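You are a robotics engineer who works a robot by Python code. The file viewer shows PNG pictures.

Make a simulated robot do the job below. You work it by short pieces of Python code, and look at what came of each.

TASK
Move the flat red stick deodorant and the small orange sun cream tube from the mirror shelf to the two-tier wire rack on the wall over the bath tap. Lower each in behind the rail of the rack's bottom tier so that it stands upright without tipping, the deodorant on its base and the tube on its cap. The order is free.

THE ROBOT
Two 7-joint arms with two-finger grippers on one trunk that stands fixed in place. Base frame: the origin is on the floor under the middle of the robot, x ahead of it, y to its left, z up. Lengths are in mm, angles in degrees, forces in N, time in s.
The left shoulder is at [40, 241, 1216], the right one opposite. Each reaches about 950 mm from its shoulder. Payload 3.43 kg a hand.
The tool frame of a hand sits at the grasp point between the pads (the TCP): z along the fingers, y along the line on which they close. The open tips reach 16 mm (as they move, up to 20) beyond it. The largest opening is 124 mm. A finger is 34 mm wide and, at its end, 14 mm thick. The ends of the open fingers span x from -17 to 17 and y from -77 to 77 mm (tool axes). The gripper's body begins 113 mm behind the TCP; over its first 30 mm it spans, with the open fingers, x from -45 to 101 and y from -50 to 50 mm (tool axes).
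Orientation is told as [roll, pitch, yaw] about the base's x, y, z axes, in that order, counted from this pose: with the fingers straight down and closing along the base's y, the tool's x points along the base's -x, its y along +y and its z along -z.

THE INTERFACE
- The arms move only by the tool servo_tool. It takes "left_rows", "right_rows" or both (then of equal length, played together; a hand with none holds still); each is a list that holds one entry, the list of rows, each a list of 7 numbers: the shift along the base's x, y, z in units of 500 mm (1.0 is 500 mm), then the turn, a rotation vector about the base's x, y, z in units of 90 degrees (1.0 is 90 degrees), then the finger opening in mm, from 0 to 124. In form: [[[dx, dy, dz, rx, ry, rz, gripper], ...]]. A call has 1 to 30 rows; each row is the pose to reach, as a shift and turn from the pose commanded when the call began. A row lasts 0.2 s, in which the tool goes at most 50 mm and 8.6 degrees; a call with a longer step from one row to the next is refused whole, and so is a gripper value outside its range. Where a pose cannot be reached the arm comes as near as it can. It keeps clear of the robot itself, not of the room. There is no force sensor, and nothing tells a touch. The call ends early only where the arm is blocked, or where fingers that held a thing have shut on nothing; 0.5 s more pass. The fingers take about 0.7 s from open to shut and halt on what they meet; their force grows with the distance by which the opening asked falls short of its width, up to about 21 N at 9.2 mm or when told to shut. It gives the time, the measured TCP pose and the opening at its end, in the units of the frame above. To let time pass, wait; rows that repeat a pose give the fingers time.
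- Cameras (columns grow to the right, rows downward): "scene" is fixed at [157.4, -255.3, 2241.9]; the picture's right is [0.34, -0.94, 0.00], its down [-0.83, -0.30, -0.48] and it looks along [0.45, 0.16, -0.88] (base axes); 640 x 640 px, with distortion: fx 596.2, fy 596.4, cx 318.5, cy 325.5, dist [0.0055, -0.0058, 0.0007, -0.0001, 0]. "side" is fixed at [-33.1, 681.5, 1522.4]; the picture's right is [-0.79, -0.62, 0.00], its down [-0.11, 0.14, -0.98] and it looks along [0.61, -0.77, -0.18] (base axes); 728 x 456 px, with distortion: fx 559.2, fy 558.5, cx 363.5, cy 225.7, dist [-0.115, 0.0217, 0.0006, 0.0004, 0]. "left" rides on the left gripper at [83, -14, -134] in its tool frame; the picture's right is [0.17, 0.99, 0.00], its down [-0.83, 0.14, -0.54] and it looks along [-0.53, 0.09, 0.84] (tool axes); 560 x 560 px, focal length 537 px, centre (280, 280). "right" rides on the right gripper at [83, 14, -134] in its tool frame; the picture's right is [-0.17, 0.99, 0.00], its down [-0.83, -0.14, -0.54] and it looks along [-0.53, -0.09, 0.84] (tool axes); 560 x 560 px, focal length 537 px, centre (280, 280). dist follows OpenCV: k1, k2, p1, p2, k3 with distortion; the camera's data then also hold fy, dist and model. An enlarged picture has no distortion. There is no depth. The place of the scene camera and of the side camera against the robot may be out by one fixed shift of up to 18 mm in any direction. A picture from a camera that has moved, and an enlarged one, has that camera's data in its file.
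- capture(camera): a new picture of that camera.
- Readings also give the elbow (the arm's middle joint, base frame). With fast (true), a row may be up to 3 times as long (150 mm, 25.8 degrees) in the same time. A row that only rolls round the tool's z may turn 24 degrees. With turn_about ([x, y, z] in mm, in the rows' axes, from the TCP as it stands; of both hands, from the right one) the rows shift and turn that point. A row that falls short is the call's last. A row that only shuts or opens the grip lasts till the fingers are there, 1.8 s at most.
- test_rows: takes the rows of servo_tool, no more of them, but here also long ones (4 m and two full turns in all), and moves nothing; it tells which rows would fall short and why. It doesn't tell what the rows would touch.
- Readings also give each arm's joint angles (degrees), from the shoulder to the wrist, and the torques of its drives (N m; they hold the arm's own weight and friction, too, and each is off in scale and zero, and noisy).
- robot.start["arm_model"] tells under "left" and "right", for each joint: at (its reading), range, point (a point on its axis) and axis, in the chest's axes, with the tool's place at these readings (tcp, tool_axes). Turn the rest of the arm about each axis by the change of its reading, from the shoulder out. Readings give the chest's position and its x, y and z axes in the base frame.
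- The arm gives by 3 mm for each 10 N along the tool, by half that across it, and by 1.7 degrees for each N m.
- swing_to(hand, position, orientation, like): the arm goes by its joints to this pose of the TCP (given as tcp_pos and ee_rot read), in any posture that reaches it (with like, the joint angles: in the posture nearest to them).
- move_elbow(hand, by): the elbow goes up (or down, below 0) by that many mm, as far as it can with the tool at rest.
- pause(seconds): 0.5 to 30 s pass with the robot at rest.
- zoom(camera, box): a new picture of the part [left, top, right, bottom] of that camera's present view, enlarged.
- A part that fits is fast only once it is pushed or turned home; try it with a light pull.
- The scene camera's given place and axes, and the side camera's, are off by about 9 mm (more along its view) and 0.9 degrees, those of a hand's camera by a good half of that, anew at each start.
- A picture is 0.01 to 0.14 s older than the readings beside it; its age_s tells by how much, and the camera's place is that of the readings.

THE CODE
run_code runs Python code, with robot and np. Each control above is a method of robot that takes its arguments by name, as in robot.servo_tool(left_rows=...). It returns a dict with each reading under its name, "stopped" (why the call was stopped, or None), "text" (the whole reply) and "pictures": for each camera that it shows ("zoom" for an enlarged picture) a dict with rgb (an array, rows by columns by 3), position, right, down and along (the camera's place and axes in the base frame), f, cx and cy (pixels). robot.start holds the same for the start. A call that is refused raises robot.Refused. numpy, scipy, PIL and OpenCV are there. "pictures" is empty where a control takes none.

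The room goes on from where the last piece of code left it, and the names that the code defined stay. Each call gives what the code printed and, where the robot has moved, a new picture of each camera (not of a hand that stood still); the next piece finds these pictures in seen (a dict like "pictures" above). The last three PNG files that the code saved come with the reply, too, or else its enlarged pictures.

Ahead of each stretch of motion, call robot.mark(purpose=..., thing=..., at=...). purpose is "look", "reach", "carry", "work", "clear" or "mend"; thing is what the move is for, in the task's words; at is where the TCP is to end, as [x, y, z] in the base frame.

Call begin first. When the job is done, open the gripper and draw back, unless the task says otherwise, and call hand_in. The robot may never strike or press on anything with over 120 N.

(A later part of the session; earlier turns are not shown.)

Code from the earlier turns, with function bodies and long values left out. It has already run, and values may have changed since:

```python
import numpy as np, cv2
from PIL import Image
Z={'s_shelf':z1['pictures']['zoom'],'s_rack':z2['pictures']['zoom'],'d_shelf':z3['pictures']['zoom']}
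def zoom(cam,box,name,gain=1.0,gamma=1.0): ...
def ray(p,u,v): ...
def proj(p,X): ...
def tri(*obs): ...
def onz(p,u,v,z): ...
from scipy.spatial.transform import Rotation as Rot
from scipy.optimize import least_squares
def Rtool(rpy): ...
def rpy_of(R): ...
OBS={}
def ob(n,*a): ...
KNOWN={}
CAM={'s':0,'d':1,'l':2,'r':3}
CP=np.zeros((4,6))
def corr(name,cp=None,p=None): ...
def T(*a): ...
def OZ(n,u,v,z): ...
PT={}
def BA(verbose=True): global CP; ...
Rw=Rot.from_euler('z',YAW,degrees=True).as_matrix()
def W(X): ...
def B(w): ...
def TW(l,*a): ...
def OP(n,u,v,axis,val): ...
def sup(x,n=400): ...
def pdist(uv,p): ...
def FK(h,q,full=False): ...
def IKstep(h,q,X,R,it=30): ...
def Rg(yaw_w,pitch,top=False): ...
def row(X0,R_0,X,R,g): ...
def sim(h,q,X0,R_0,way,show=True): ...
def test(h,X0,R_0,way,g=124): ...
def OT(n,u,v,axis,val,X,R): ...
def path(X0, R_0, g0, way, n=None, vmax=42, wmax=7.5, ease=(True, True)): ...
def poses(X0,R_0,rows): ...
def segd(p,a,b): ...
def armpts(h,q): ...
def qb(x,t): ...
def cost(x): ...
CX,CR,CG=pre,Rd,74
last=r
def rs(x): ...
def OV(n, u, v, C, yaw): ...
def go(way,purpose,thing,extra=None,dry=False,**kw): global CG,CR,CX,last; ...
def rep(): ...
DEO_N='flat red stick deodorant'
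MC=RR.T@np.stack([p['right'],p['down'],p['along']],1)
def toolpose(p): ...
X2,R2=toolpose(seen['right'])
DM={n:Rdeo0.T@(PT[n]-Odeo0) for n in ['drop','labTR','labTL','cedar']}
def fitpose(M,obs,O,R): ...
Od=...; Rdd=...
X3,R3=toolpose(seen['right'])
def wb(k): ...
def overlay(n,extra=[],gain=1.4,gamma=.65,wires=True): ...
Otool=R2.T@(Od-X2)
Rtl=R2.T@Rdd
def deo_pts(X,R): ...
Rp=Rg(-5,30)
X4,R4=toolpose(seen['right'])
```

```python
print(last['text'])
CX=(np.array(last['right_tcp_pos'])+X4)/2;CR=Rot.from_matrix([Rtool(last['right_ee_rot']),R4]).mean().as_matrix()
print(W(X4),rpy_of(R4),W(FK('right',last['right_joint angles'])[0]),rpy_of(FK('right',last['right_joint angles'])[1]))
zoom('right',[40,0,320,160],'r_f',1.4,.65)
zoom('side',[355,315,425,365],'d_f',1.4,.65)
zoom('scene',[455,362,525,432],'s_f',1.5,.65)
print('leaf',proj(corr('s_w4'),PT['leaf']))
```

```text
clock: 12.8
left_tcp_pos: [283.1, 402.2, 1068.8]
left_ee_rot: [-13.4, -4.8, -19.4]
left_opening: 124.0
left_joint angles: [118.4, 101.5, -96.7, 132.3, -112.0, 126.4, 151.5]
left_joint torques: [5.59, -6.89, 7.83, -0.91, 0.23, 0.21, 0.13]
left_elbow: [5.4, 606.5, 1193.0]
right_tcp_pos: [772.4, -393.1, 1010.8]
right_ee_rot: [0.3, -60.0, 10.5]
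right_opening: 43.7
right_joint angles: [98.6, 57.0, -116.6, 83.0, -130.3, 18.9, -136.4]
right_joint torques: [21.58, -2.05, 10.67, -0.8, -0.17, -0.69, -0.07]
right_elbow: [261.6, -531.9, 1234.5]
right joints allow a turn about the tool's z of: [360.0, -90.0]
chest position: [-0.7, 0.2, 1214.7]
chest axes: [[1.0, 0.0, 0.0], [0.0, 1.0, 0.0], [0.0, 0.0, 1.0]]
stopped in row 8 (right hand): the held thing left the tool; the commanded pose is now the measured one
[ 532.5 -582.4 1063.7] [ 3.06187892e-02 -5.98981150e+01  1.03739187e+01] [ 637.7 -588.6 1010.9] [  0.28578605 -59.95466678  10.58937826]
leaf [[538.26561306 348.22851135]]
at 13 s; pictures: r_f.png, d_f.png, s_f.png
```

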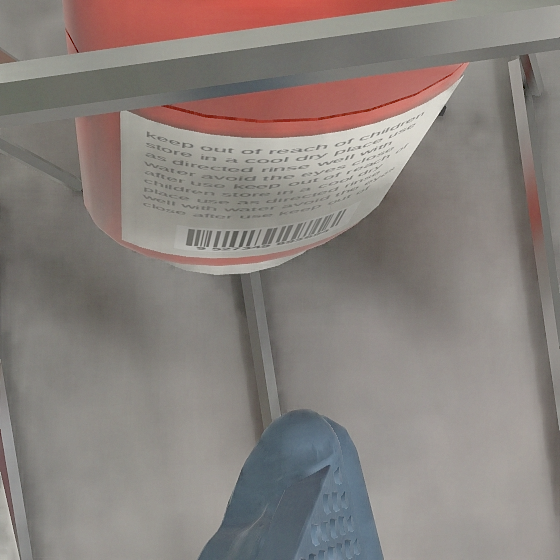

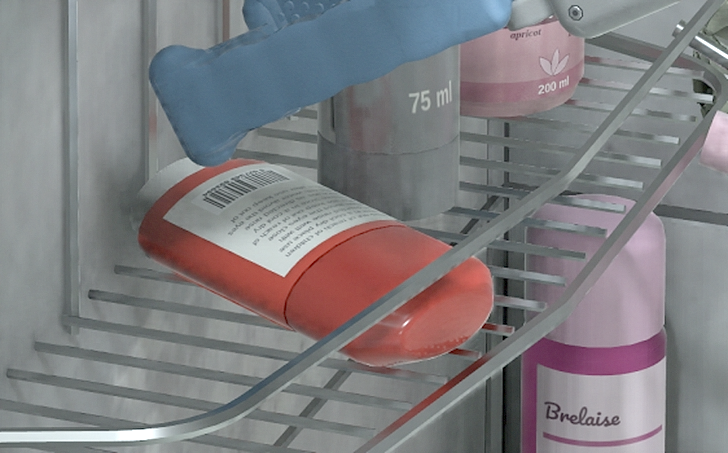

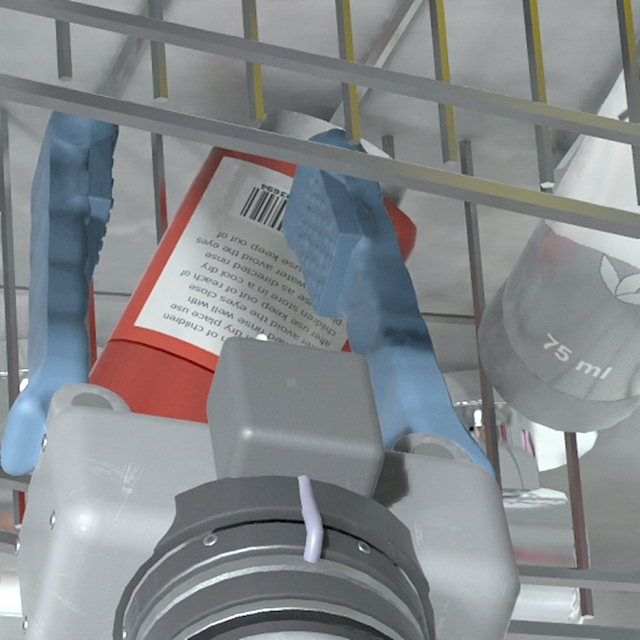

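```python
Z['r_4']=seen['right'];X4,R4=toolpose(seen['right'])
CX=np.array(last['right_tcp_pos']);CR=Rtool(last['right_ee_rot']);print(W(X4),W(CX))
a=TW('TL','s_f',135,325,'d_f',284,277,'r_f',461,86)
b=TW('BL','s_f',224,156,'d_f',164,218)
TW('barcode L top','s_f',240,215,'d_f',223,209,'r_f',349,209)
TW('barcode R top','d_f',290,178,'r_f',188,229)
TW('cap line L','s_f',110,340,'d_f',287,305)
def deo_mesh():
    rings=[]
    t=np.linspace(0,2*np.pi,48);e=2/2.4
    for z,hx,hy in [(0,10,19.7),(10,10,19.7),(10,12,26.5),(14,12.9,27.8),(78.3,12.9,27.8),(104,12.9,27.8),(117.5,7,18)]:
        rings.append(np.stack([hx*np.sign(np.cos(t))*abs(np.cos(t))**e,hy*np.sign(np.sin(t))*abs(np.sin(t))**e,0*t+z],1))
    return rings
RINGS=deo_mesh()
def draw(n,O,R,rings=None,gain=1.4,gamma=.65):
    im=(np.clip((Z[n]['rgb']/255.)**gamma*gain,0,1)*255).astype(np.uint8).copy()
    for r in (rings or RINGS):
        cv2.polylines(im,[(proj(corr(n),r@R.T+O)*16).astype(np.int32)],True,(0,255,0),1,cv2.LINE_AA,4)
    Image.fromarray(im).save(n+'.png')
def lying(x):
    R=Rw@Rot.from_euler('z',x[3],degrees=True).as_matrix()@Rot.from_euler('y',-90+x[4],degrees=True).as_matrix()@Rot.from_euler('z',x[5],degrees=True).as_matrix()
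    return B(x[:3]),R
def f(x):
    O,R=lying(x);r=[]
    for m,im,u,v in [([6,25.2,73.6],'s_f',135,325),([6,25.2,73.6],'d_f',284,277),([6,25.2,73.6],'r_f',461,86),([6,25.2,19],'s_f',224,156),([6,25.2,19],'d_f',164,218),([6,-25.2,73.6],'r_f',120,110),([6,-25.2,19],'r_f',122,241)]:
        r+=list((proj(corr(im),O+R@m)[0]-[u,v])/Z[im]['f']*np.linalg.norm(O-Z[im]['position']))
    return r
s=least_squares(f,[695,-635,942,-20,0,0]);print(s.x.round(1),np.round(s.fun,1));LY=s.x
Ol,Rl=lying(LY)
for n in ['r_f','d_f','s_f']: draw(n,Ol,Rl)
print([W(Ol+Rl@[0,0,h]) for h in [0,50,60,70,117]])
```

```text
[ 635.2 -590.2 1010.9] [ 637.2 -587.4 1010.8]
TL [ 770.2 -392.7  947.3] wall [ 635.2 -586.5  947.3] [1.3, 0.8, 1.2]
BL [ 821.4 -402.   950.2] wall [ 682.  -609.3  950.2] [0.1, 0.1]
barcode L top [ 805.5 -410.   953.2] wall [ 664.5 -612.7  953.2] [0.9, 1.1, 1.0]
barcode R top [ 802.2 -438.1  954.7] wall [ 653.7 -638.8  954.7] [1.0, 1.0]
cap line L [ 765.5 -387.1  942.6] wall [ 632.2 -579.8  942.6] [0.1, 0.1]
[ 689.1 -641.4  944.7  -26.9   -1.3    2.9] [ 0.2 -0.3  0.4  0.9  3.5 -0.1  0.4 -1.  -1.1  0.8 -2.6  0.4 -1.2  0.4]
[array([ 689.1, -641.4,  944.7]), array([ 644.5, -618.7,  943.5]), array([ 635.6, -614.2,  943.3]), array([ 626.7, -609.7,  943. ]), array([ 584.8, -588.4,  941.9])]
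at 13 s; pictures: r_f.png, d_f.png, s_f.png
```

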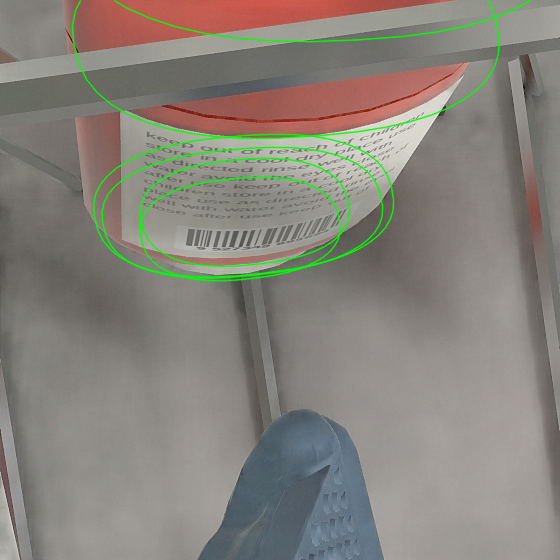

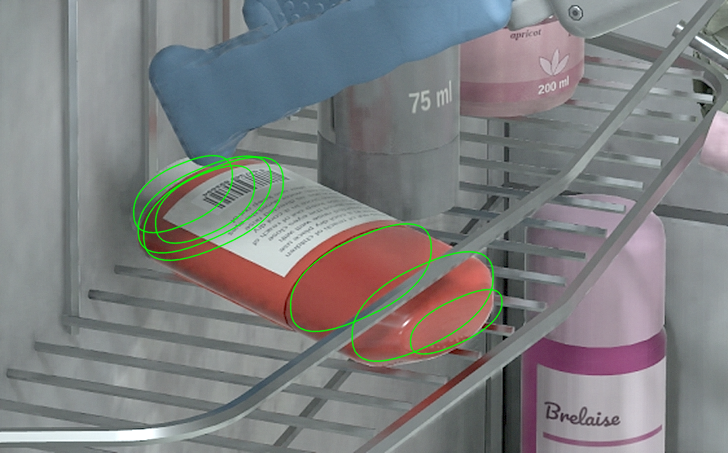

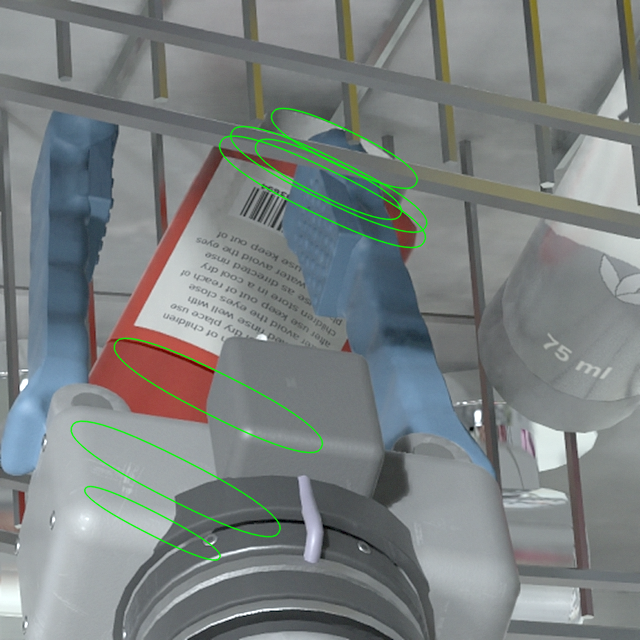

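```python
PO={}
def pkey(p): return tuple(np.round(p['position'],1))
def corr(name,cp=None,p=None):
    p=Z[name];c=CP[CAM[name[0]]].copy()
    if name[0] in 'rl': c=c+PO.get(pkey(p),0)
    M=np.stack([p['right'],p['down'],p['along']],1)
    M2=M@Rot.from_rotvec(np.radians(c[3:])).as_matrix()
    q=dict(p);q['position']=np.array(p['position'])+M@c[:3];q['right'],q['down'],q['along']=M2.T
    return q
def BA(verbose=False):
    global CP
    names=[n for n in OBS if n not in KNOWN and len(OBS[n])>1]
    X0=np.array([T(*[x for o in OBS[n] for x in o])[0] for n in names])
    keys=sorted({pkey(Z[o[0]]) for n in OBS for o in OBS[n] if o[0][0] in 'rl'})
    alln=names+list(KNOWN);KX=np.array([KNOWN[n] for n in KNOWN])
    I=[];Cc=[];K=[];Ms=[];Os=[];XY=[];Wt=[];lab=[]
    for n in alln:
        for (im,u,v) in OBS[n]:
            p=Z[im];M=np.stack([p['right'],p['down'],p['along']],1);d=np.linalg.solve(M,ray(p,u,v)[1])
            I.append(alln.index(n));Cc.append(CAM[im[0]]);K.append(keys.index(pkey(p)) if im[0] in 'rl' and n not in KNOWN else -1)
            Ms.append(M);Os.append(p['position']);XY.append(d[:2]/d[2]);Wt.append((2.5 if im[0]=='r' else 1.5) if n in KNOWN else .5);lab.append((n,im))
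    I,Cc,K,Ms,Os,XY,Wt=map(np.array,(I,Cc,K,Ms,Os,XY,Wt));nk=len(keys)
    wi=[i for i,n in enumerate(names) if n[0]=='w']
    sg=np.array([[5,5,8,.55,.55,.55]]*2+[[3,3,4,.33,.33,.33]]*2)
    def res(x,rep=False):
        cp=x[:24].reshape(4,6);po=np.r_[x[24:24+6*nk].reshape(nk,6),np.zeros((1,6))];X=np.r_[x[24+6*nk:].reshape(-1,3),KX]
        c=cp[Cc]+po[K]
        v=Rot.from_rotvec(np.radians(c[:,3:])).inv().apply(np.einsum('nji,nj->ni',Ms,X[I]-Os)-c[:,:3])
        e=(v[:,:2]/v[:,2:]-XY)*550
        if rep:
            for l,ee in zip(lab,e):
                if np.abs(ee).max()>1.2: print('  ',l,ee.round(1))
        w=X[wi,2]
        return np.r_[(e/Wt[:,None]).ravel(),(cp/sg).ravel(),(po[:-1]/[1.2,1.2,1.2,.15,.15,.15]).ravel(),(w-w.mean())/.5]
    s=least_squares(res,np.r_[CP.ravel(),np.zeros(6*nk),X0.ravel()],loss='soft_l1',f_scale=2)
    CP=s.x[:24].reshape(4,6);PO.update(dict(zip(keys,s.x[24:24+6*nk].reshape(nk,6))));PT.update(dict(zip(names,s.x[24+6*nk:].reshape(-1,3))))
    res(s.x,True);print(CP.round(2))
    if verbose: print(np.array([PO[k] for k in keys]).round(2))
print({n:pkey(Z[n]) for n in Z if n[0]=='r'})
for k,v in {6:(492,34),7:(419,50),8:(348,64)}.items(): ob(f'wr{k}','r_w4',*v)
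ob('wr13','r_f',76,186)
ob('bTL','s_f',135,325,'d_f',284,277,'r_f',461,86);ob('bcL','s_f',240,215,'d_f',223,209,'r_f',349,209)
ob('wr6','d_f',8,372);ob('wr7','d_f',36,346);ob('wr9','d_f',90,294);ob('wr10','d_f',115,269)
BA(True)
for n in ['wr2','wr8','wr12','wr13','wf2','wf8','drop','flower','leaf','drop3','top3','bTL']: print(n,W(PT[n]))
```

```text
{'r_rack': (np.float64(210.8), np.float64(-148.6), np.float64(1566.7)), 'r_rackL': (np.float64(210.8), np.float64(-148.6), np.float64(1566.7)), 'r_soap': (np.float64(210.8), np.float64(-148.6), np.float64(1566.7)), 'r_rackR': (np.float64(210.8), np.float64(-148.6), np.float64(1566.7)), 'r_0': (np.float64(210.8), np.float64(-148.6), np.float64(1566.7)), 'r_top': (np.float64(210.8), np.float64(-148.6), np.float64(1566.7)), 'r_padA': (np.float64(210.8), np.float64(-148.6), np.float64(1566.7)), 'r_padB': (np.float64(210.8), np.float64(-148.6), np.float64(1566.7)), 'r_1': (np.float64(397.0), np.float64(159.6), np.float64(1331.8)), 'r_deo1': (np.float64(397.0), np.float64(159.6), np.float64(1331.8)), 'r_2': (np.float64(491.2), np.float64(150.4), np.float64(1297.1)), 'r_deo2': (np.float64(491.2), np.float64(150.4), np.float64(1297.1)), 'r_3': (np.float64(514.2), np.float64(-430.5), np.float64(1057.9)), 'r_w3': (np.float64(514.2), np.float64(-430.5), np.float64(1057.9)), 'r_4': (np.float64(615.3), np.float64(-411.3), np.float64(1005.2)), 'r_w4': (np.float64(615.2), np.float64(-411.3), np.float64(1005.2)), 'r_f': (np.float64(615.3), np.float64(-411.3), np.float64(1005.2))}
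   ('wr6', 'r_w3') [ 0.4 -2.2]
   ('tB', 'r_padB') [-2.2  1.2]
[[-5.37  1.4   9.53  0.42 -0.35 -0.21]
 [-7.11  7.31 -1.22 -0.26 -0.19  0.26]
 [-1.03 -0.95 -1.17 -0.08  0.37 -0.07]
 [-5.61  3.28  1.   -0.16  0.46 -0.18]]
[[ 0.34  0.35  0.04 -0.07  0.07 -0.01]
 [-0.16 -0.15 -0.1  -0.02  0.07 -0.01]
 [ 0.62 -1.04 -0.    0.06  0.04  0.03]
 [-1.06  0.38 -2.73  0.02  0.01 -0.14]
 [ 0.09 -0.04  0.58 -0.01 -0.02  0.04]
 [ 0.45 -0.14  0.13  0.    0.04  0.02]]
wr2 [ 698.8 -459.7  925.7]
wr8 [ 699.9 -580.4  925.8]
wr12 [ 700.4 -661.3  925.4]
wr13 [ 699.3 -680.   925.6]
wf2 [ 604.2 -460.   925.8]
wf8 [ 584.  -580.2  925.8]
drop [ 634.3  -56.7 1280.4]
flower [ 596.2 -130.2 1258.2]
leaf [ 626.1 -691.7  998.7]
drop3 [ 519.6 -581.3 1040.3]
top3 [ 530.8 -579.2 1117.3]
bTL [ 633.5 -586.7  947.6]
at 13 s; pictures: none, as the robot has not moved
```

```python
OBS['wr6']=[o for o in OBS['wr6'] if o[0]!='r_w3'];Z['r_w4']['position']=Z['r_f']['position'];OC=np.array([83,14,-134.])
del OBS['drop3'];del OBS['top3']
BA(True)
for n in ['wr2','wr8','wr12','wf2','wf8','drop','flower','leaf','bTL']: print(n,W(PT[n]))
def fitline(obs,x0):
    def f(x):
        A=B([x[0]+x[1]*150,-440,x[2]]);Bb=B([x[0]-x[1]*60,-650,x[2]]);d=(Bb-A)/np.linalg.norm(Bb-A);r=[]
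        for n,pts in obs:
            for u,v in pts:
                o,e=ray(corr(n),u,v);m=np.cross(e,d);r.append((A-o)@m/np.linalg.norm(m)/(0.5+np.linalg.norm(Bb-o)/1000))
        return r
    s=least_squares(f,x0);print(s.x.round(2),np.round(s.fun,1));return s.x
RAIL=fitline([('r_f',[(0,95),(280,58),(560,19)]),('d_f',[(330,346),(450,261),(560,184)]),('s_rackL',[(240,363),(337,386),(430,410),(570,443)]),('r_rackL',[(270,130),(150,175),(10,230)])],[573,.17,968])
TRAIL=fitline([('s_top',[(200,410),(350,444),(500,478),(620,502)]),('r_top',[(400,177),(250,224),(100,271),(10,300)]),('r_3',[(560,526),(440,537),(300,553)])],[573,.17,1168])
TRAIL2=fitline([('s_top',[(200,360),(350,395),(500,430),(620,453)]),('r_top',[(400,304),(250,348),(100,395),(10,421)])],[573,.17,1208])
LRAIL=fitline([('d_f',[(400,430),(480,372),(550,320)]),('s_rackL',[(240,402),(337,425),(430,448),(570,477)]),('r_rackL',[(270,68),(150,114),(10,167)])],[573,.17,928])
def fitcyl(obs,x0):
    def f(x):
        r=[]
        for n,u,v in obs:
            o,d=ray(corr(n),u,v);o=(Rw.T@o)[:2];d=(Rw.T@d)[:2];d/=np.linalg.norm(d);w=x[:2]-o;r.append(abs(w[0]*d[1]-w[1]*d[0])-x[2])
        return r
    s=least_squares(f,x0);print(s.x.round(1),np.round(s.fun,1));return s.x
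COND=fitcyl([('r_w3',35,95),('r_w3',162,75),('d_f',318,150),('d_f',459,150),('r_rackR',232,238),('r_rackR',297,240)],[641,-692,20])
for x in [(9,455),(75,375)]: pass
print('bar11',T('r_f',262,350,'r_rackL',70,400),'bar by planes',OP('r_f',531,200,1,wb(8)),OP('r_rackL',177,450,1,wb(8)),OP('d_f',72,200,1,wb(8)))
for nm,obs,x0 in [('bar8',[('r_f',520,200),('r_f',541,200),('r_rackL',172,450),('r_rackL',181,450),('d_f',63,200),('d_f',77,200)],[697,-580,2]),('bar11',[('r_f',251,350),('r_f',272,350),('r_rackL',64,450),('r_rackL',73,450),('d_f',143,100),('d_f',157,100)],[697,-640,2])]:
    print(nm);fitcyl(obs,x0)
s=least_squares(f,[695,-635,942,-20,0,0],loss='soft_l1');print(s.x.round(1),np.round(s.fun,1));LY=s.x
Ol,Rl=lying(LY)
zoom('right',[40,0,320,160],'r_f');zoom('side',[355,315,425,365],'d_f');zoom('scene',[455,362,525,432],'s_f')
for n in ['r_f','d_f','s_f']: draw(n,Ol,Rl)
print([W(Ol+Rl@[0,0,h]) for h in [0,50,60,70,117]])
```

```text
('tB', 'r_padB') [-2.1  0.9]
[[-6.19 -0.74 11.47  0.31 -0.32 -0.27]
 [-7.53  7.85 -2.61 -0.23 -0.13  0.34]
 [-1.15 -0.95 -1.1  -0.08  0.39 -0.05]
 [-5.43  3.28  1.12 -0.16  0.41 -0.15]]
[[ 0.55  0.42  0.05 -0.06  0.1  -0.03]
 [-0.18 -0.15 -0.1  -0.02  0.07 -0.01]
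 [ 0.53 -0.99 -0.05  0.06  0.03  0.03]
 [-0.91  0.4  -1.99  0.01 -0.03 -0.03]
 [ 0.43 -0.22  0.6  -0.01  0.04 -0.  ]]
wr2 [ 698.4 -459.5  926. ]
wr8 [ 699.4 -579.9  926. ]
wr12 [ 700.  -660.9  925.8]
wf2 [ 603.9 -459.8  926. ]
wf8 [ 583.8 -579.9  926. ]
drop [ 634.2  -56.7 1280.5]
flower [ 596.  -130.2 1258.3]
leaf [ 625.9 -691.3  998.8]
bTL [ 633.2 -586.6  948. ]
[5.7548e+02 1.8000e-01 9.6543e+02] [-0.2 -0.  -0.  -0.2  0.1  0.2 -0.2 -0.2 -0.6 -0.5 -0.   0.2  1.2]
[5.75180e+02 1.50000e-01 1.17468e+03] [ 1.7  1.   0.2  0.3  0.3 -0.3 -1.1 -1.3  1.8 -0.2 -1.1]
[5.76210e+02 1.70000e-01 1.21129e+03] [ 0.2 -0.1 -0.4  0.4  0.1 -0.2  0.2 -0.1]
[5.7401e+02 1.7000e-01 9.2757e+02] [ 0.  -0.2 -0.2 -0.1 -0.2 -0.4  0.4  0.1  0.2  0.1]
[ 641.7 -699.7   21.9] [ 1.2  0.6 -0.3 -0.1 -1.1 -0.3]
bar11 (array([ 819.9, -424.6,  969.6]), [5.1, 5.1]) bar by planes [ 642.9 -579.9  962.6] [ 694.7 -579.9 1006.8] [ 696.4 -579.9  963.4]
bar8
[ 699.  -583.8    2. ] [ 0.3 -0.3 -0.6  0.5 -0.3  0.3]
bar11
[ 698.  -643.9    2.1] [ 0.  0. -0. -0.  0. -0.]
[ 6.862e+02 -6.418e+02  9.443e+02 -2.760e+01 -6.000e-01  3.400e+00] [-1.  -0.1 -0.  -0.5  2.1 -0.6 -0.4 -0.3 -1.1 -0.  -5.5  0.3 -3.8  0.1]
[array([ 686.2, -641.8,  944.3]), array([ 641.9, -618.7,  943.8]), array([ 633.1, -614.1,  943.7]), array([ 624.2, -609.4,  943.6]), array([ 582.5, -587.7,  943.1])]
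at 13 s; pictures: r_f.png, d_f.png, s_f.png
```

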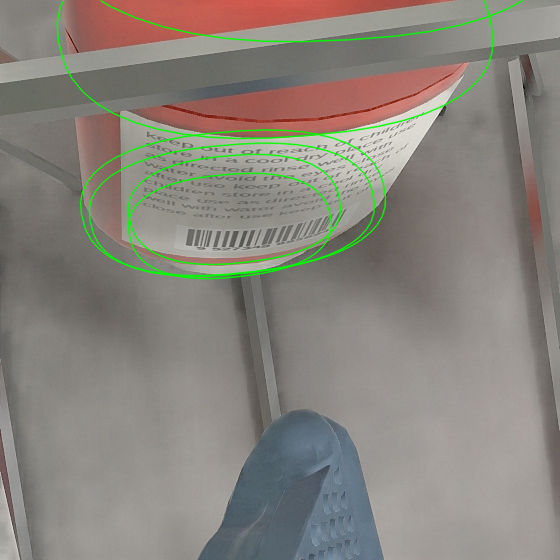

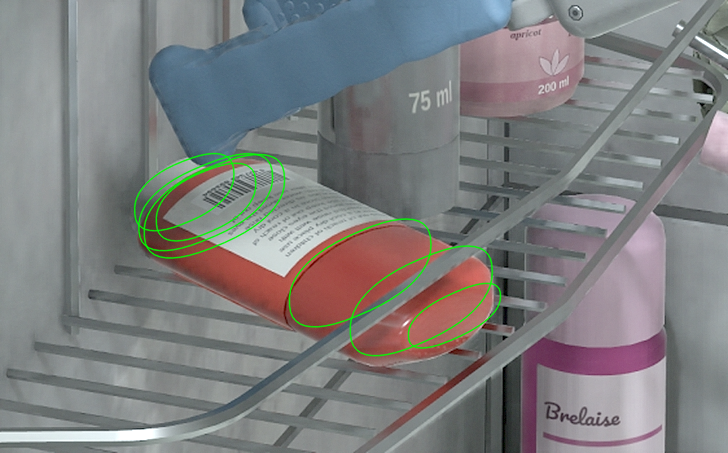

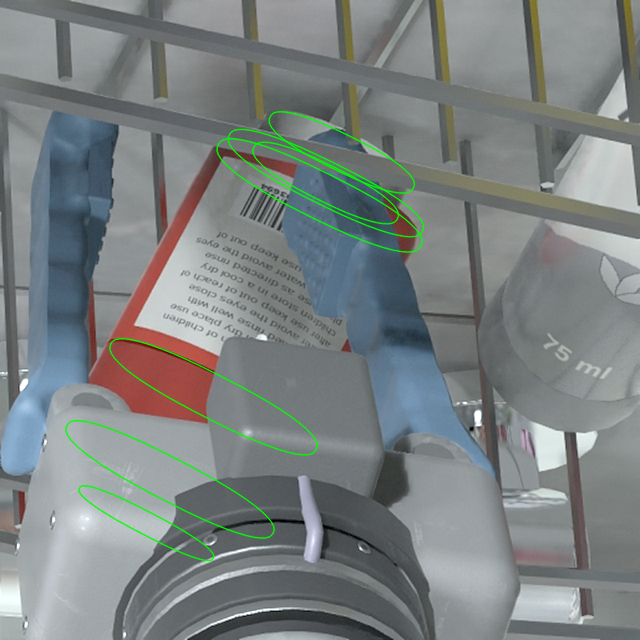

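```python
def grip_pts(g):
    P=[];tag=[]
    for sy in (1,-1):
        for t in np.linspace(0,1,14):
            for x in (-6,6): P.append([x,sy*(37+(g/2+9-37)*t),-105+112*t,7.5]);tag.append('finger')
        for x in (-10,0,10): P.append([x,sy*(g/2+7),12.5,7.3]);tag.append('tip')
    for x in (-25,0,25):
        for y in (-50,-25,0,25,50):
            for z in (-113,-130,-150): P.append([x,y,z,0]);tag.append('body')
    for y in (-17,0,17):
        for z in (-114,-123,-132,-141,-151): P.append([-45,y,z,0]);tag.append('box')
    for z in (-160,-175,-190): P.append([0,0,z,44]);tag.append('ring')
    for z in (-215,-230,-245,-260): P.append([0,0,z,58]);tag.append('wrist')
    for u in (-18,0,18):
        for v in (-18,0,18):
            for d in (-32,-21,-10,1): P.append([*(OC+MC@[u,v,d]),0]);tag.append('cam')
    return np.array(P),tag
def railseg(x): return np.array([x[0]+x[1]*140,-450,x[2]]),np.array([x[0]-x[1]*55,-645,x[2]])
OBST=[]
for nm,x in [('rail',RAIL),('lrail',LRAIL),('trail',[575.5,.17,1170]),('trail2',TRAIL2)]:
    a,b=railseg(x);OBST+=[(nm,a,b,3),(nm,b,np.array([600,-835,x[2]]),3),(nm+'S',a,np.array([615,-432,x[2]]),3),(nm+'S',np.array([615,-432,x[2]]),np.array([697,-399,x[2]]),3)]
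OBST+=[('cond',np.array([641,-698,930]),np.array([641,-698,1000]),22),('cond',np.array([641,-698,1030]),np.array([641,-698,1105]),32)]
for b_ in (-402,-462,-523,-583,-643): OBST.append(('bar',np.array([698.5,b_,926]),np.array([698.5,b_,1210]),2.1))
def clear(X,R,g,held=None,top=4,obst=None):
    P,tag=grip_pts(g)
    if held is not None: P=np.r_[P,np.c_[held,np.zeros(len(held))]];tag=tag+['held']*len(held)
    Q=(X+P[:,:3]@R.T)@Rw;out={};tag=np.array(tag)
    def add(nm,d):
        for isheld in (0,1):
            m=(tag=='held')==isheld
            if m.any():
                i=np.argmin(np.where(m,d,1e9));k=(nm,isheld)
                if k not in out or d[i]<out[k][0]: out[k]=(round(float(d[i]),1),nm+'/'+tag[i])
    for nm,a,b,r in OBST+(obst or []): add(nm,segd(Q,a,b)-r-P[:,3])
    add('wall',701-Q[:,0]-P[:,3])
    ins=(Q[:,0]>575+.17*(Q[:,1]+590))&(Q[:,1]<-400)
    add('floor',np.where(ins,Q[:,2]-928.5-P[:,3],999));add('ceil',np.where(ins,1166-Q[:,2]-P[:,3],999))
    add('cab',np.linalg.norm(np.maximum(0,np.maximum([548,-391,1213]-Q,Q-[700,-183,1822])),axis=1)-P[:,3])
    return sorted(out.values())[:top]
Ol,Rl=lying([686.3,-641.8,941.5,-27.5,0,0])
HG=68;G=Ol+Rl@[0,0,HG];G[2]=953;RG=Rg(-27.5,56)
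held=(np.concatenate(RINGS)@Rl.T+Ol-G)@RG
print(W(G),clear(G,RG,72,held,9))
def Rroll(y,p,r): return Rg(y,p)@Rot.from_euler('z',r,degrees=True).as_matrix()
g0=W(G)
for d,y,p in [([-1,1,8],-29,50),([-2,3,18],-32,42),([-3,5,30],-34,35),([-4,7,45],-35,30),([-5,9,62],-35,30),([-20,14,82],-33,30),([-80,25,100],-25,32)]:
    print(d,y,p,clear(B(g0+d),Rg(y,p),54,held,5))
Ot=RG.T@(Ol-G)
for a_ in (620,625,630):
  for y in (-5,-10):
    Rp=Rroll(y,34,180);Xp=B([a_,-590,928.5])-Rp@Ot
    print(a_,y,W(Xp),[clear(Xp+[0,0,dz],Rp,54,held,3) for dz in (10,30)])
```

```text
[ 626.  -610.4  953. ] [(0.1, 'floor/held'), (1.2, 'floor/tip'), (5.6, 'wall/held'), (5.9, 'lrail/held'), (9.3, 'bar/held'), (11.5, 'rail/finger'), (11.5, 'trail/wrist'), (14.7, 'rail/held'), (18.2, 'cond/tip')]
[-1, 1, 8] -29 50 [(4.5, 'floor/held'), (6.2, 'wall/held'), (8.7, 'bar/held'), (9.0, 'lrail/held'), (9.2, 'floor/tip')]
[-2, 3, 18] -32 42 [(7.9, 'wall/held'), (9.0, 'bar/held'), (9.0, 'rail/held'), (10.1, 'floor/held'), (13.3, 'lrail/held')]
[-3, 5, 30] -34 35 [(4.0, 'rail/held'), (10.3, 'wall/held'), (10.7, 'bar/held'), (18.7, 'cond/held'), (18.8, 'floor/held')]
[-4, 7, 45] -35 30 [(1.6, 'rail/held'), (12.6, 'wall/held'), (13.1, 'cond/held'), (13.2, 'bar/held'), (28.9, 'rail/finger')]
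[-5, 9, 62] -35 30 [(11.6, 'cond/held'), (11.8, 'rail/held'), (13.6, 'wall/held'), (15.1, 'bar/held'), (27.2, 'cond/tip')]
[-20, 14, 82] -33 30 [(15.9, 'cond/held'), (27.8, 'wall/held'), (28.3, 'rail/held'), (30.7, 'bar/held'), (36.7, 'cond/tip')]
[-80, 25, 100] -25 32 [(46.2, 'cond/held'), (63.9, 'rail/tip'), (64.2, 'rail/held'), (81.7, 'bar/held'), (81.7, 'cond/tip')]
620 -5 [ 608.5 -589.   996.5] [[(10.0, 'floor/held'), (14.7, 'trail/cam'), (30.1, 'rail/held')], [(11.7, 'trail/cam'), (23.2, 'trail2/cam'), (28.3, 'rail/held')]]
620 -10 [ 608.7 -588.   996.5] [[(10.0, 'floor/held'), (14.8, 'trail/cam'), (30.5, 'rail/held')], [(13.3, 'trail/cam'), (23.5, 'trail2/cam'), (28.7, 'rail/held')]]
625 -5 [ 613.5 -589.   996.5] [[(10.0, 'floor/held'), (10.2, 'trail/cam'), (28.7, 'trail2/cam')], [(7.0, 'trail/cam'), (19.0, 'trail2/cam'), (30.0, 'floor/held')]]
625 -10 [ 613.7 -588.   996.5] [[(10.0, 'floor/held'), (10.3, 'trail/cam'), (29.0, 'trail2/cam')], [(9.4, 'trail/cam'), (19.3, 'trail2/cam'), (30.0, 'floor/held')]]
630 -5 [ 618.5 -589.   996.5] [[(5.3, 'trail/cam'), (10.0, 'floor/held'), (25.5, 'trail2/cam')], [(2.8, 'trail/cam'), (14.7, 'trail2/cam'), (30.0, 'floor/held')]]
630 -10 [ 618.7 -588.   996.5] [[(5.4, 'trail/cam'), (10.0, 'floor/held'), (25.7, 'trail2/cam')], [(5.5, 'trail/cam'), (15.1, 'trail2/cam'), (30.0, 'floor/held')]]
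at 13 s; pictures: none, as the robot has not moved
```

```python
lift=[([0,1,8],-29,50),([0,4,18],-31,42),([1,8,30],-33,35),([2,11,45],-34,30),([0,14,62],-34,30),([-15,19,80],-32,30)]
for d,y,p in lift: print(d,y,p,clear(B(g0+d),Rg(y,p),54,held,4))
PRE=G-RG[:,2]*30
way=[(PRE,RG),(G,RG)]+[(B(g0+d),Rg(y,p)) for d,y,p in lift]+[(B([560,-588,1055]),Rroll(-25,32,20)),(B([530,-588,1060]),Rroll(-20,33,60)),(B([525,-588,1060]),Rroll(-15,34,100)),(B([525,-588,1060]),Rroll(-12,34,140)),(B([535,-588,1058]),Rroll(-10,34,180)),(B([590,-588,1052]),Rroll(-10,34,180)),(B([607,-588,1015]),Rroll(-10,34,180)),(B([608,-588,996]),Rroll(-10,34,180))]
sim('right',last['right_joint angles'],CX,CR,way);print(test('right',CX,CR,way,50))
rows=go([(PRE,RG,72)],'mend',DEO_N,dry=True,vmax=20,wmax=7)
for (X,R),r in zip(poses(CX,CR,rows),rows): print(W(X),clear(X,R,r[6],None,3))
```

```text
[0, 1, 8] -29 50 [(4.5, 'floor/held'), (5.2, 'wall/held'), (7.8, 'bar/held'), (9.2, 'floor/tip')]
[0, 4, 18] -31 42 [(5.5, 'wall/held'), (7.8, 'bar/held'), (9.7, 'rail/held'), (10.1, 'floor/held')]
[1, 8, 30] -33 35 [(5.9, 'wall/held'), (6.3, 'rail/held'), (8.9, 'bar/held'), (18.8, 'floor/held')]
[2, 11, 45] -34 30 [(6.2, 'wall/held'), (6.6, 'rail/held'), (10.3, 'bar/held'), (19.4, 'cond/held')]
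[0, 14, 62] -34 30 [(8.2, 'wall/held'), (13.5, 'bar/held'), (14.1, 'rail/held'), (18.5, 'cond/held')]
[-15, 19, 80] -32 30 [(21.8, 'cond/held'), (22.5, 'wall/held'), (26.3, 'rail/held'), (27.5, 'bar/held')]
[ 611.1 -602.7  977.9] [ 106.   45. -125.   74. -112.   53. -146.] err 0.0 elbow [ 311. -482. 1276.] wrist [ 617. -387. 1181.]
[ 626.  -610.4  953. ] [ 102.   42. -124.   68. -110.   50. -147.] err 0.0 elbow [ 325. -469. 1259.] wrist [ 634. -390. 1156.]
[ 626.  -609.4  961. ] [ 103.   44. -126.   74. -122.   47. -133.] err 0.0 elbow [ 316. -479. 1264.] wrist [ 614. -381. 1149.]
[ 626.  -606.4  971. ] [ 104.   46. -126.   81. -141.   47. -114.] err 0.0 elbow [ 308. -489. 1263.] wrist [ 591. -366. 1135.]
[ 627.  -602.4  983. ] [ 103.   47. -126.   86. -157.   52. -102.] err 0.0 elbow [ 304. -493. 1259.] wrist [ 575. -351. 1124.]
[ 628.  -599.4  998. ] [ 111.   42. -140.   89. -164.   51.  -85.] err 0.0 elbow [ 314. -474. 1295.] wrist [ 565. -340. 1121.]
[ 626.  -596.4 1015. ] [ 113.   43. -140.   90. -162.   52.  -87.] err 0.0 elbow [ 309. -475. 1306.] wrist [ 563. -338. 1138.]
[ 611.  -591.4 1033. ] [ 117.   46. -141.   95. -162.   52.  -89.] err 0.0 elbow [ 291. -489. 1318.] wrist [ 545. -344. 1156.]
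[ 560. -588. 1055.] [ 122.   59. -138.  105. -158.   49.  -84.] err 0.0 elbow [ 228. -543. 1308.] wrist [ 493. -381. 1185.]
[ 530. -588. 1060.] [ 118.   69. -128.  109. -153.   48.  -60.] err 0.0 elbow [ 186. -574. 1272.] wrist [ 464. -407. 1193.]
[ 525. -588. 1060.] [ 112.   73. -120.  108. -144.   45.  -32.] err 0.0 elbow [ 171. -583. 1253.] wrist [ 461. -427. 1197.]
[ 525. -588. 1060.] [ 106.   74. -112.  107. -140.   43.    0.] err 0.0 elbow [ 166. -586. 1240.] wrist [ 462. -437. 1197.]
[ 535. -588. 1058.] [ 100.   74. -105.  105. -136.   42.   35.] err 0.0 elbow [ 172. -584. 1231.] wrist [ 472. -442. 1195.]
[ 590. -588. 1052.] [  98.   65. -105.   95. -134.   39.   35.] err 0.0 elbow [ 222. -560. 1234.] wrist [ 525. -427. 1189.]
[ 607. -588. 1015.] [  94.   62. -105.   91. -137.   35.   40.] err 0.0 elbow [ 240. -550. 1220.] wrist [ 541. -422. 1152.]
[ 608. -588.  996.] [  91.   61. -105.   90. -139.   33.   42.] err 0.0 elbow [ 243. -548. 1212.] wrist [ 542. -422. 1133.]
right hand would fall short: row 13, 14, 15, 16 (row 13: joint 3, 7 at its end (1 is at the shoulder); short by 4.0 mm and 133.0 degrees; another posture of the arm reaches the last pose)
7 rows: every row is in reach
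[ 635.4 -588.5 1008.5] [(39.1, 'wall/tip'), (39.6, 'cond/finger'), (39.9, 'bar/tip')]
[ 631.8 -590.6 1004. ] [(37.6, 'cond/finger'), (40.8, 'wall/tip'), (40.9, 'bar/tip')]
[ 626.7 -593.6  997.6] [(36.0, 'cond/tip'), (38.9, 'rail/finger'), (42.2, 'bar/tip')]
[ 621.6 -596.5  991.1] [(30.2, 'rail/finger'), (33.8, 'cond/tip'), (38.5, 'floor/tip')]
[ 616.5 -599.5  984.7] [(21.2, 'rail/finger'), (31.8, 'cond/tip'), (32.1, 'trail/wrist')]
[ 612.9 -601.6  980.1] [(14.2, 'rail/finger'), (22.5, 'trail/wrist'), (28.1, 'floor/tip')]
[ 611.1 -602.7  977.9] [(10.7, 'rail/finger'), (17.5, 'trail/wrist'), (26.1, 'floor/tip')]
at 13 s; pictures: scene, side
```

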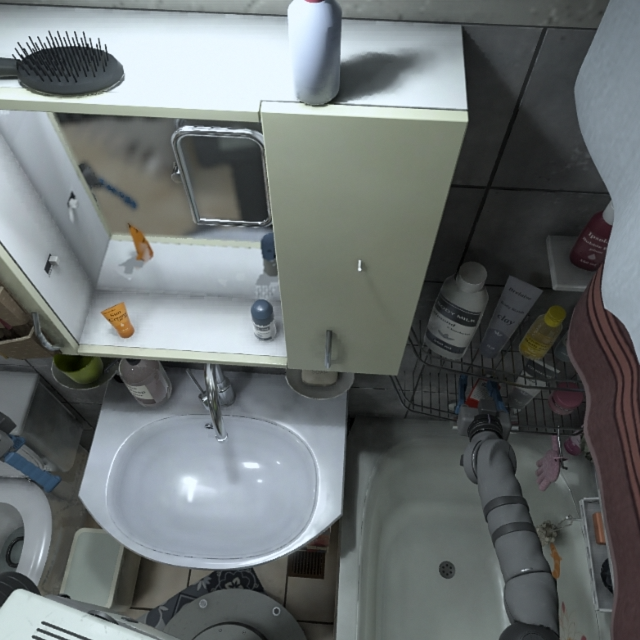

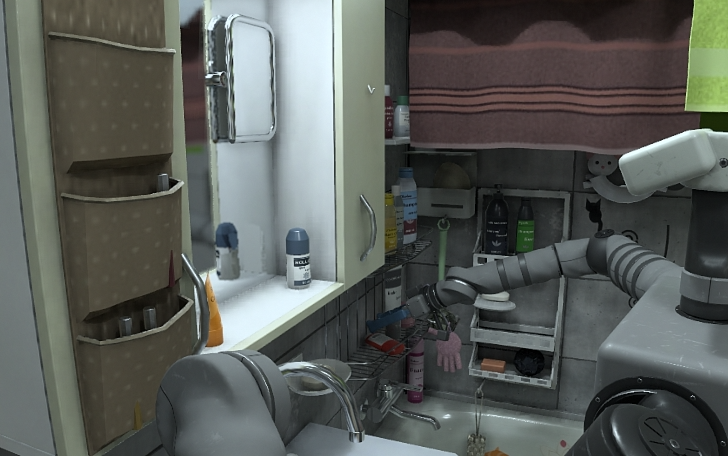

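```python
def unwrap(rvs):
    out=[];prev=np.zeros(3)
    for v in rvs:
        n=np.linalg.norm(v)
        if n>1e-6:
            w=v*(n-360)/n
            if np.linalg.norm(w-prev)<np.linalg.norm(v-prev): v=w
        out.append(v);prev=v
    return np.array(out)
def test(h,X0,R_0,way,g=124):
    rv=unwrap([np.degrees(Rot.from_matrix(R@R_0.T).as_rotvec()) for X,R in way])
    return robot.test_rows(**{h+'_rows':[[[float(v) for v in np.r_[(X-X0)/500,w/90,g]] for (X,R),w in zip(way,rv)]]})['text']
t=test('right',CX,CR,way,50);print(t)
if 'every row' in t:
    go([(PRE+[1,0,3],RG,72)],'mend',DEO_N,vmax=20,wmax=7)
    Z['r_5']=robot.capture(camera='right')['pictures']['right'];draw('r_5',Ol,Rl)
    zoom('side',[345,215,525,375],'d_5',1.4,.65)
    zoom('scene',[425,350,535,460],'s_5',1.4,.65)
```

```text
every row is in reach
7 rows: every row is in reach
stopped None t 15.1 tcp wall [ 611.6 -602.8  981.7] aim [ 612.1 -602.9  980.9] rot [0.0, -34.1, -11.5] aim [ -0.  -34.  -11.8] open 70.4
q [106.5, 44.8, -124.6, 73.7, -111.8, 53.5, -146.1] tq [24.62, -4.21, 8.76, -2.43, -0.29, -0.35, -0.06] elbow [309.1, -480.3, 1279.2]
at 15 s; pictures: scene, right, side, r_5.png, d_5.png, s_5.png
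```

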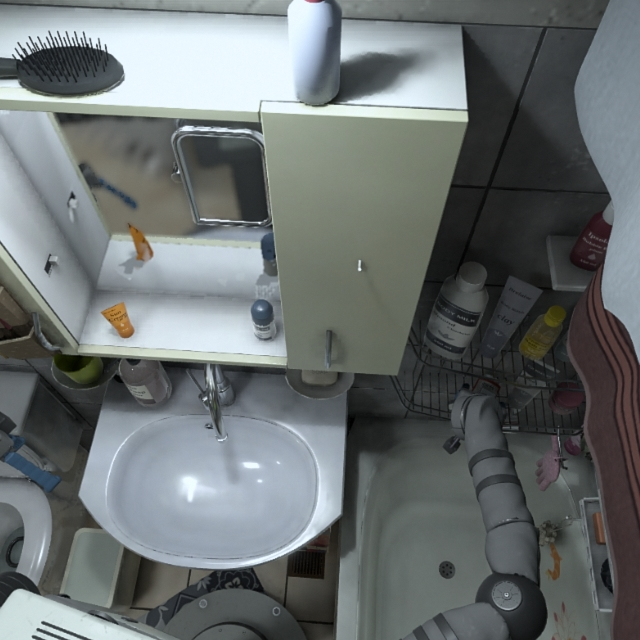

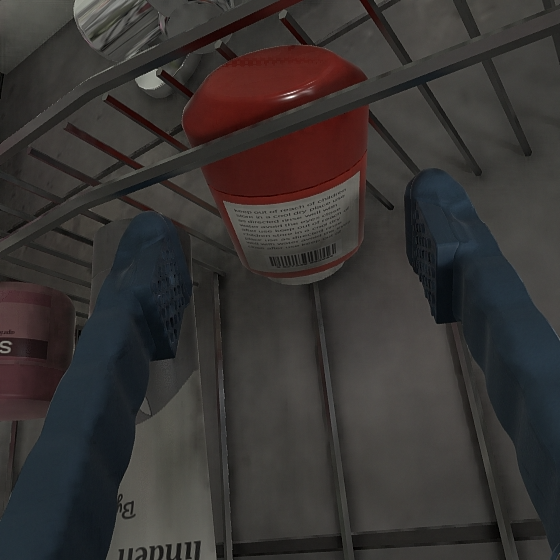

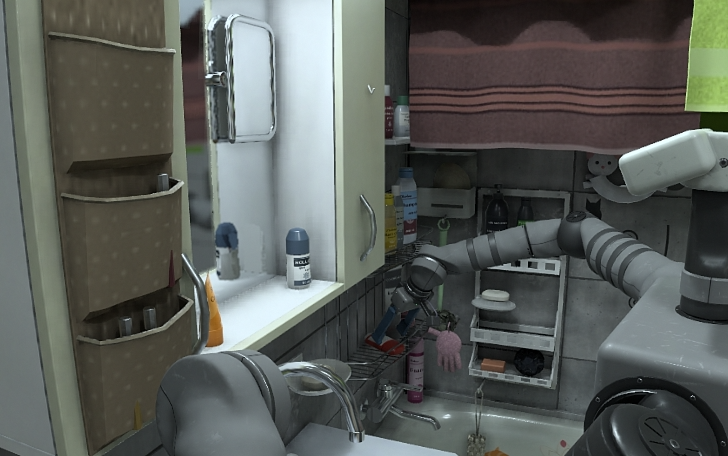

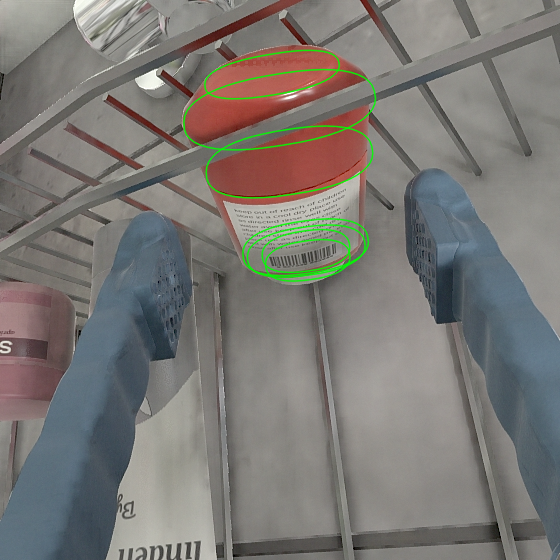

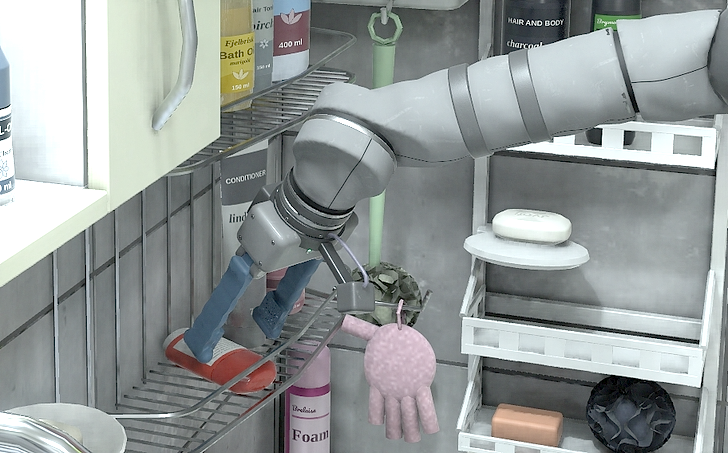

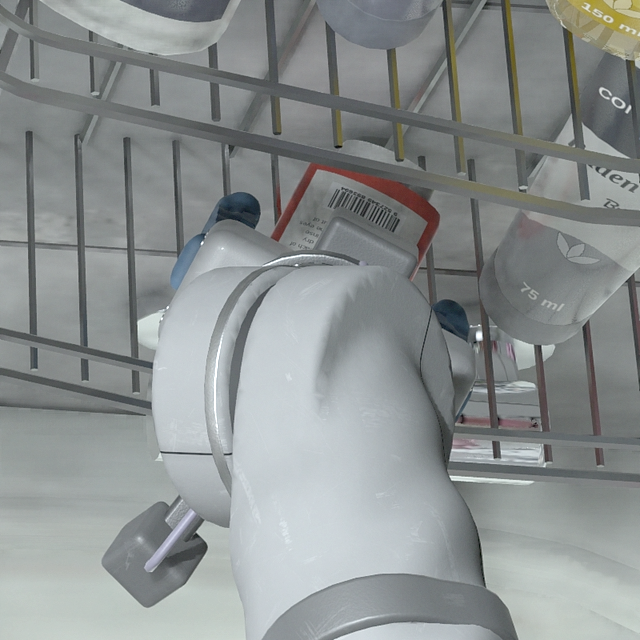

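```python
zoom('right',[150,0,450,300],'r_5z',1.4,.65)
print({n:proj(corr('r_5'),PT[n])[0].round(0) for n in ['wr5','wr6','wr8','wf8']})
ob('wr5','r_5',526.5,154);ob('wr6','r_5',479,173.5);ob('wr8','r_5',391.5,207.5);ob('wf8','r_5',283,15)
ob('bTL','r_5',360,171)
BA(True)
for n in ['wr2','wr8','wr12','wf2','wf8','drop','leaf','bTL']: print(n,W(PT[n]))
print('wrist edge',[OP('s_5',320,251,2,z) for z in (1170,1200,1230)])
zoom('right',[150,0,450,300],'r_5y');draw('r_5y',Ol,Rl)
```

```text
{'wr5': array([589., 132.]), 'wr6': array([534., 155.]), 'wr8': array([438., 192.]), 'wf8': array([293.,  20.])}
   ('wr8', 'r_5') [ 0.4 -3.1]
   ('wf8', 'r_rackL') [ 0.2 -2.2]
   ('bTL', 'r_f') [ 2.  -0.9]
   ('bTL', 'r_5') [-22.9  10.3]
   ('tB', 'r_padB') [-1.2  1.9]
[[-6.83 -0.24 12.63  0.32 -0.3  -0.23]
 [-6.92  7.63 -2.87 -0.26 -0.17  0.32]
 [-1.26 -0.77 -0.87 -0.04  0.41 -0.07]
 [-5.72  3.6   1.4  -0.02  0.49 -0.37]]
[[ 3.900e-01  4.900e-01  6.000e-02 -1.400e-01  7.000e-02  1.300e-01]
 [-2.000e-01 -1.200e-01 -8.000e-02 -1.000e-02  7.000e-02 -1.000e-02]
 [ 6.900e-01 -1.110e+00 -1.800e-01  7.000e-02  3.000e-02  6.000e-02]
 [-5.500e-01  8.000e-02 -1.220e+00  3.000e-02 -1.000e-02  5.000e-02]
 [-1.543e+01  2.370e+00 -1.150e+00  1.090e+00  8.050e+00 -8.400e-01]
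 [ 3.280e+00 -2.530e+00  2.050e+00 -3.300e-01 -5.200e-01 -4.000e-02]]
wr2 [ 698.5 -459.2  925.4]
wr8 [ 700.3 -579.8  925.5]
wr12 [ 700.2 -660.5  925.3]
wf2 [ 604.  -459.5  925.4]
wf8 [ 581.  -576.7  925.4]
drop [ 634.2  -56.7 1280.2]
leaf [ 625.7 -690.4  998.7]
bTL [ 632.7 -584.9  947.6]
wrist edge [array([ 548.7, -552.7, 1170. ]), array([ 535.7, -545. , 1200. ]), array([ 522.7, -537.3, 1230. ])]
at 15 s; pictures: r_5z.png, r_5y.png
```

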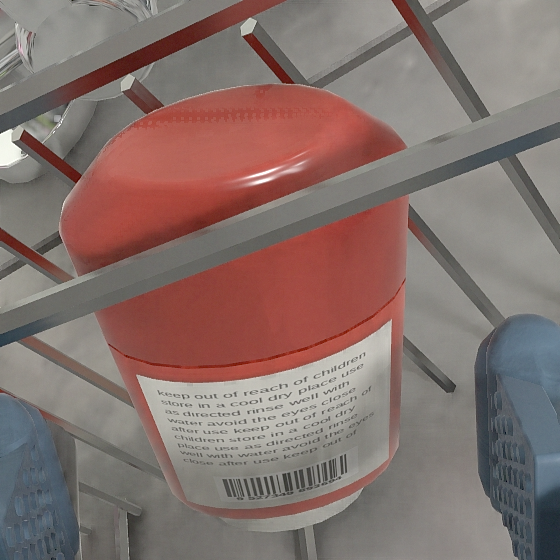

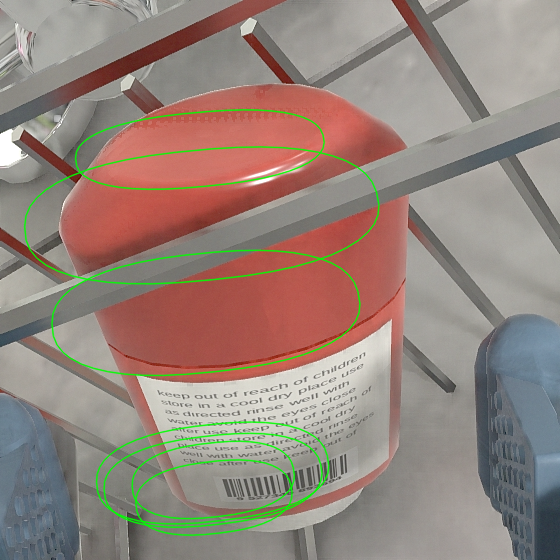

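```python
for n in OBS: OBS[n]=[o for o in OBS[n] if not(o[0]=='r_5' and n.startswith('wr'))]
ob('wr6','r_5',526.5,154);ob('wr7','r_5',479,173.5);ob('wr9','r_5',391,207);PO.clear()
BA(True)
for n in ['wr2','wr8','wr9','wr12','wf2','wf8','drop','leaf','bTL']: print(n,W(PT[n]))
def sil(n,O,R,pts,rings=None):
    uv=proj(corr(n),np.concatenate(rings or RINGS)@R.T+O).astype(np.float32);h=cv2.convexHull(uv)
    return [cv2.pointPolygonTest(h,(float(u),float(v)),True)/Z[n]['f']*np.linalg.norm(O-Z[n]['position']) for u,v in pts]
def f2(x):
    O,R=lying(x);r=[]
    r+=sil('r_5y',O,R,[(61,225),(72,268),(108,345),(150,450),(172,495),(408,200),(405,280),(401,400),(399,455),(290,532)])
    r+=list(.6*np.array(sil('d_f',O,R,[(139,235),(160,262),(287,328),(385,366),(440,238),(300,177)])))
    r+=list(.6*np.array(sil('s_f',O,R,[(200,175),(110,340),(90,378)])+sil('s_5',O,R,[(438,217),(415,275),(300,183),(274,237)])))
    for n,pts in [('r_5y',[(112,349),(150,364),(215,367),(300,350),(370,320),(400,293)]),('d_f',[(287,305),(310,262),(370,227)]),('s_f',[(110,340),(160,348),(210,371)])]:
        uv=proj(corr(n),RINGS[4]@R.T+O);r+=[pdist(uv,np.array(p))/Z[n]['f']*np.linalg.norm(O-Z[n]['position'])*.7 for p in pts]
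    return r
s=least_squares(f2,[686.3,-641.8,941.5,-27.5,0.1,0.1],diff_step=None,x_scale=1,jac=lambda x:np.array([(np.array(f2(x+.1*e))-np.array(f2(x-.1*e)))/.2 for e in np.eye(6)]).T);print(s.x.round(1),np.round(s.fun,1))
LY=s.x;Ol,Rl=lying(LY);draw('r_5y',Ol,Rl);draw('d_f',Ol,Rl)
print([W(Ol+Rl@[0,0,h]) for h in [0,68,117]])
```

```text
('leaf', 'r_rackR') [ 1.2 -0.1]
   ('tB', 'r_padB') [-2.5  1.6]
[[-7.020e+00 -2.190e+00  1.085e+01  2.100e-01 -2.700e-01 -3.000e-01]
 [-7.740e+00  7.790e+00 -2.160e+00 -2.500e-01 -1.000e-01  2.700e-01]
 [-1.060e+00 -1.010e+00 -1.630e+00 -1.000e-02  3.300e-01 -8.000e-02]
 [-4.890e+00  3.380e+00  8.300e-01 -1.200e-01  2.500e-01 -2.900e-01]]
[[ 0.5   0.41 -0.07 -0.05  0.14  0.04]
 [-0.17 -0.16 -0.14 -0.    0.06 -0.02]
 [ 0.46 -1.21 -0.05  0.07  0.03  0.03]
 [-1.21  0.2  -1.9   0.04 -0.05 -0.01]
 [ 0.36  1.32 -0.81  0.08  0.13 -0.13]
 [ 0.33 -1.36  1.24 -0.11 -0.13 -0.02]]
wr2 [ 697.5 -460.3  925.4]
wr8 [ 698.6 -580.8  925.5]
wr9 [ 698.7 -600.9  925.5]
wr12 [ 699.3 -661.9  925.3]
wf2 [ 603.1 -460.6  925.4]
wf8 [ 582.1 -581.1  925.4]
drop [ 633.7  -56.8 1280.1]
leaf [ 625.3 -691.9  998.5]
bTL [ 632.5 -586.9  947.4]
[ 686.9 -642.8  944.   -27.6   -2.2    4.5] [ 0.3 -0.1  0.5 -0.3  0.3 -0.   0.1  0.3  0.4 -0.7  0.8 -0.3 -0.3 -0.7
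 -0.1  1.   0.3  0.1  0.2  1.3 -0.1  0.1  0.8  0.3  0.3  0.4  0.5  0.
  0.1  0.6  0.3  0.8  0.2  0.1  0.1]
[array([ 686.9, -642.8,  944. ]), array([ 626.7, -611.3,  941.4]), array([ 583.3, -588.6,  939.6])]
at 15 s; pictures: r_5y.png, d_f.png
```

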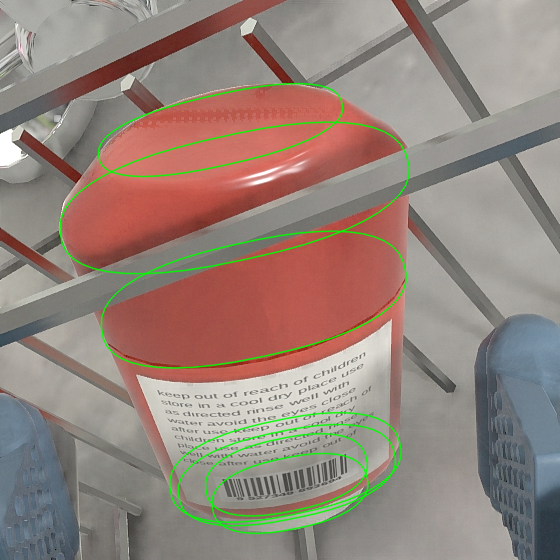

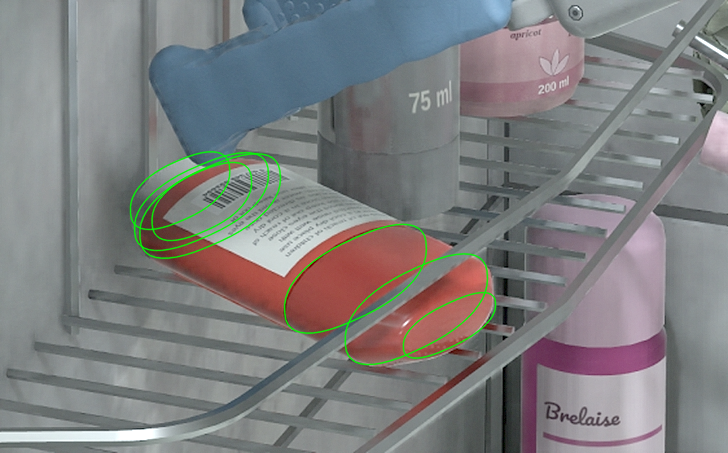

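```python
G=Ol+Rl@[0,0,67];RG=Rot.from_rotvec(Rl[:,2]*np.radians(3)).as_matrix()@Rg(-27.6,57)
G=G+(Rot.from_rotvec(Rl[:,2]*np.radians(3)).as_matrix()@[0,0,1.])*(953.3-G[2])
held=(np.concatenate(RINGS)@Rl.T+Ol-G)@RG
print(W(G),RG[:,1],Rl[:,1],clear(G,RG,71,None,5))
go([(G,RG,72)],'mend',DEO_N,extra=[20],vmax=14)
zoom('right',[120,0,470,400],'r_6',1.4,.65)
zoom('side',[350,295,450,375],'d_6',1.4,.65)
zoom('scene',[445,350,535,440],'s_6',1.4,.65);
```

```text
[ 627.9 -611.2  953.3] [ 0.20786452  0.97675853 -0.05229828] [ 0.2085901   0.97482604 -0.07876772] [(-0.6, 'floor/tip'), (3.6, 'trail/wrist'), (15.3, 'rail/finger'), (16.9, 'cond/tip'), (25.7, 'trail2/wrist')]
6 rows: every row is in reach
stopped None t 17.3 tcp wall [ 628.8 -612.6  951.8] aim [ 627.9 -611.2  953.3] rot [-3.7, -32.7, -10.1] aim [ -3.6 -33.  -10.1] open 54.6
q [102.1, 40.0, -124.5, 65.4, -109.7, 53.3, -149.7] tq [25.59, -3.13, 8.21, -2.56, -0.24, -0.41, -0.07] elbow [335.2, -458.6, 1261.3]
at 17 s; pictures: scene, right, side, r_6.png, d_6.png, s_6.png
```

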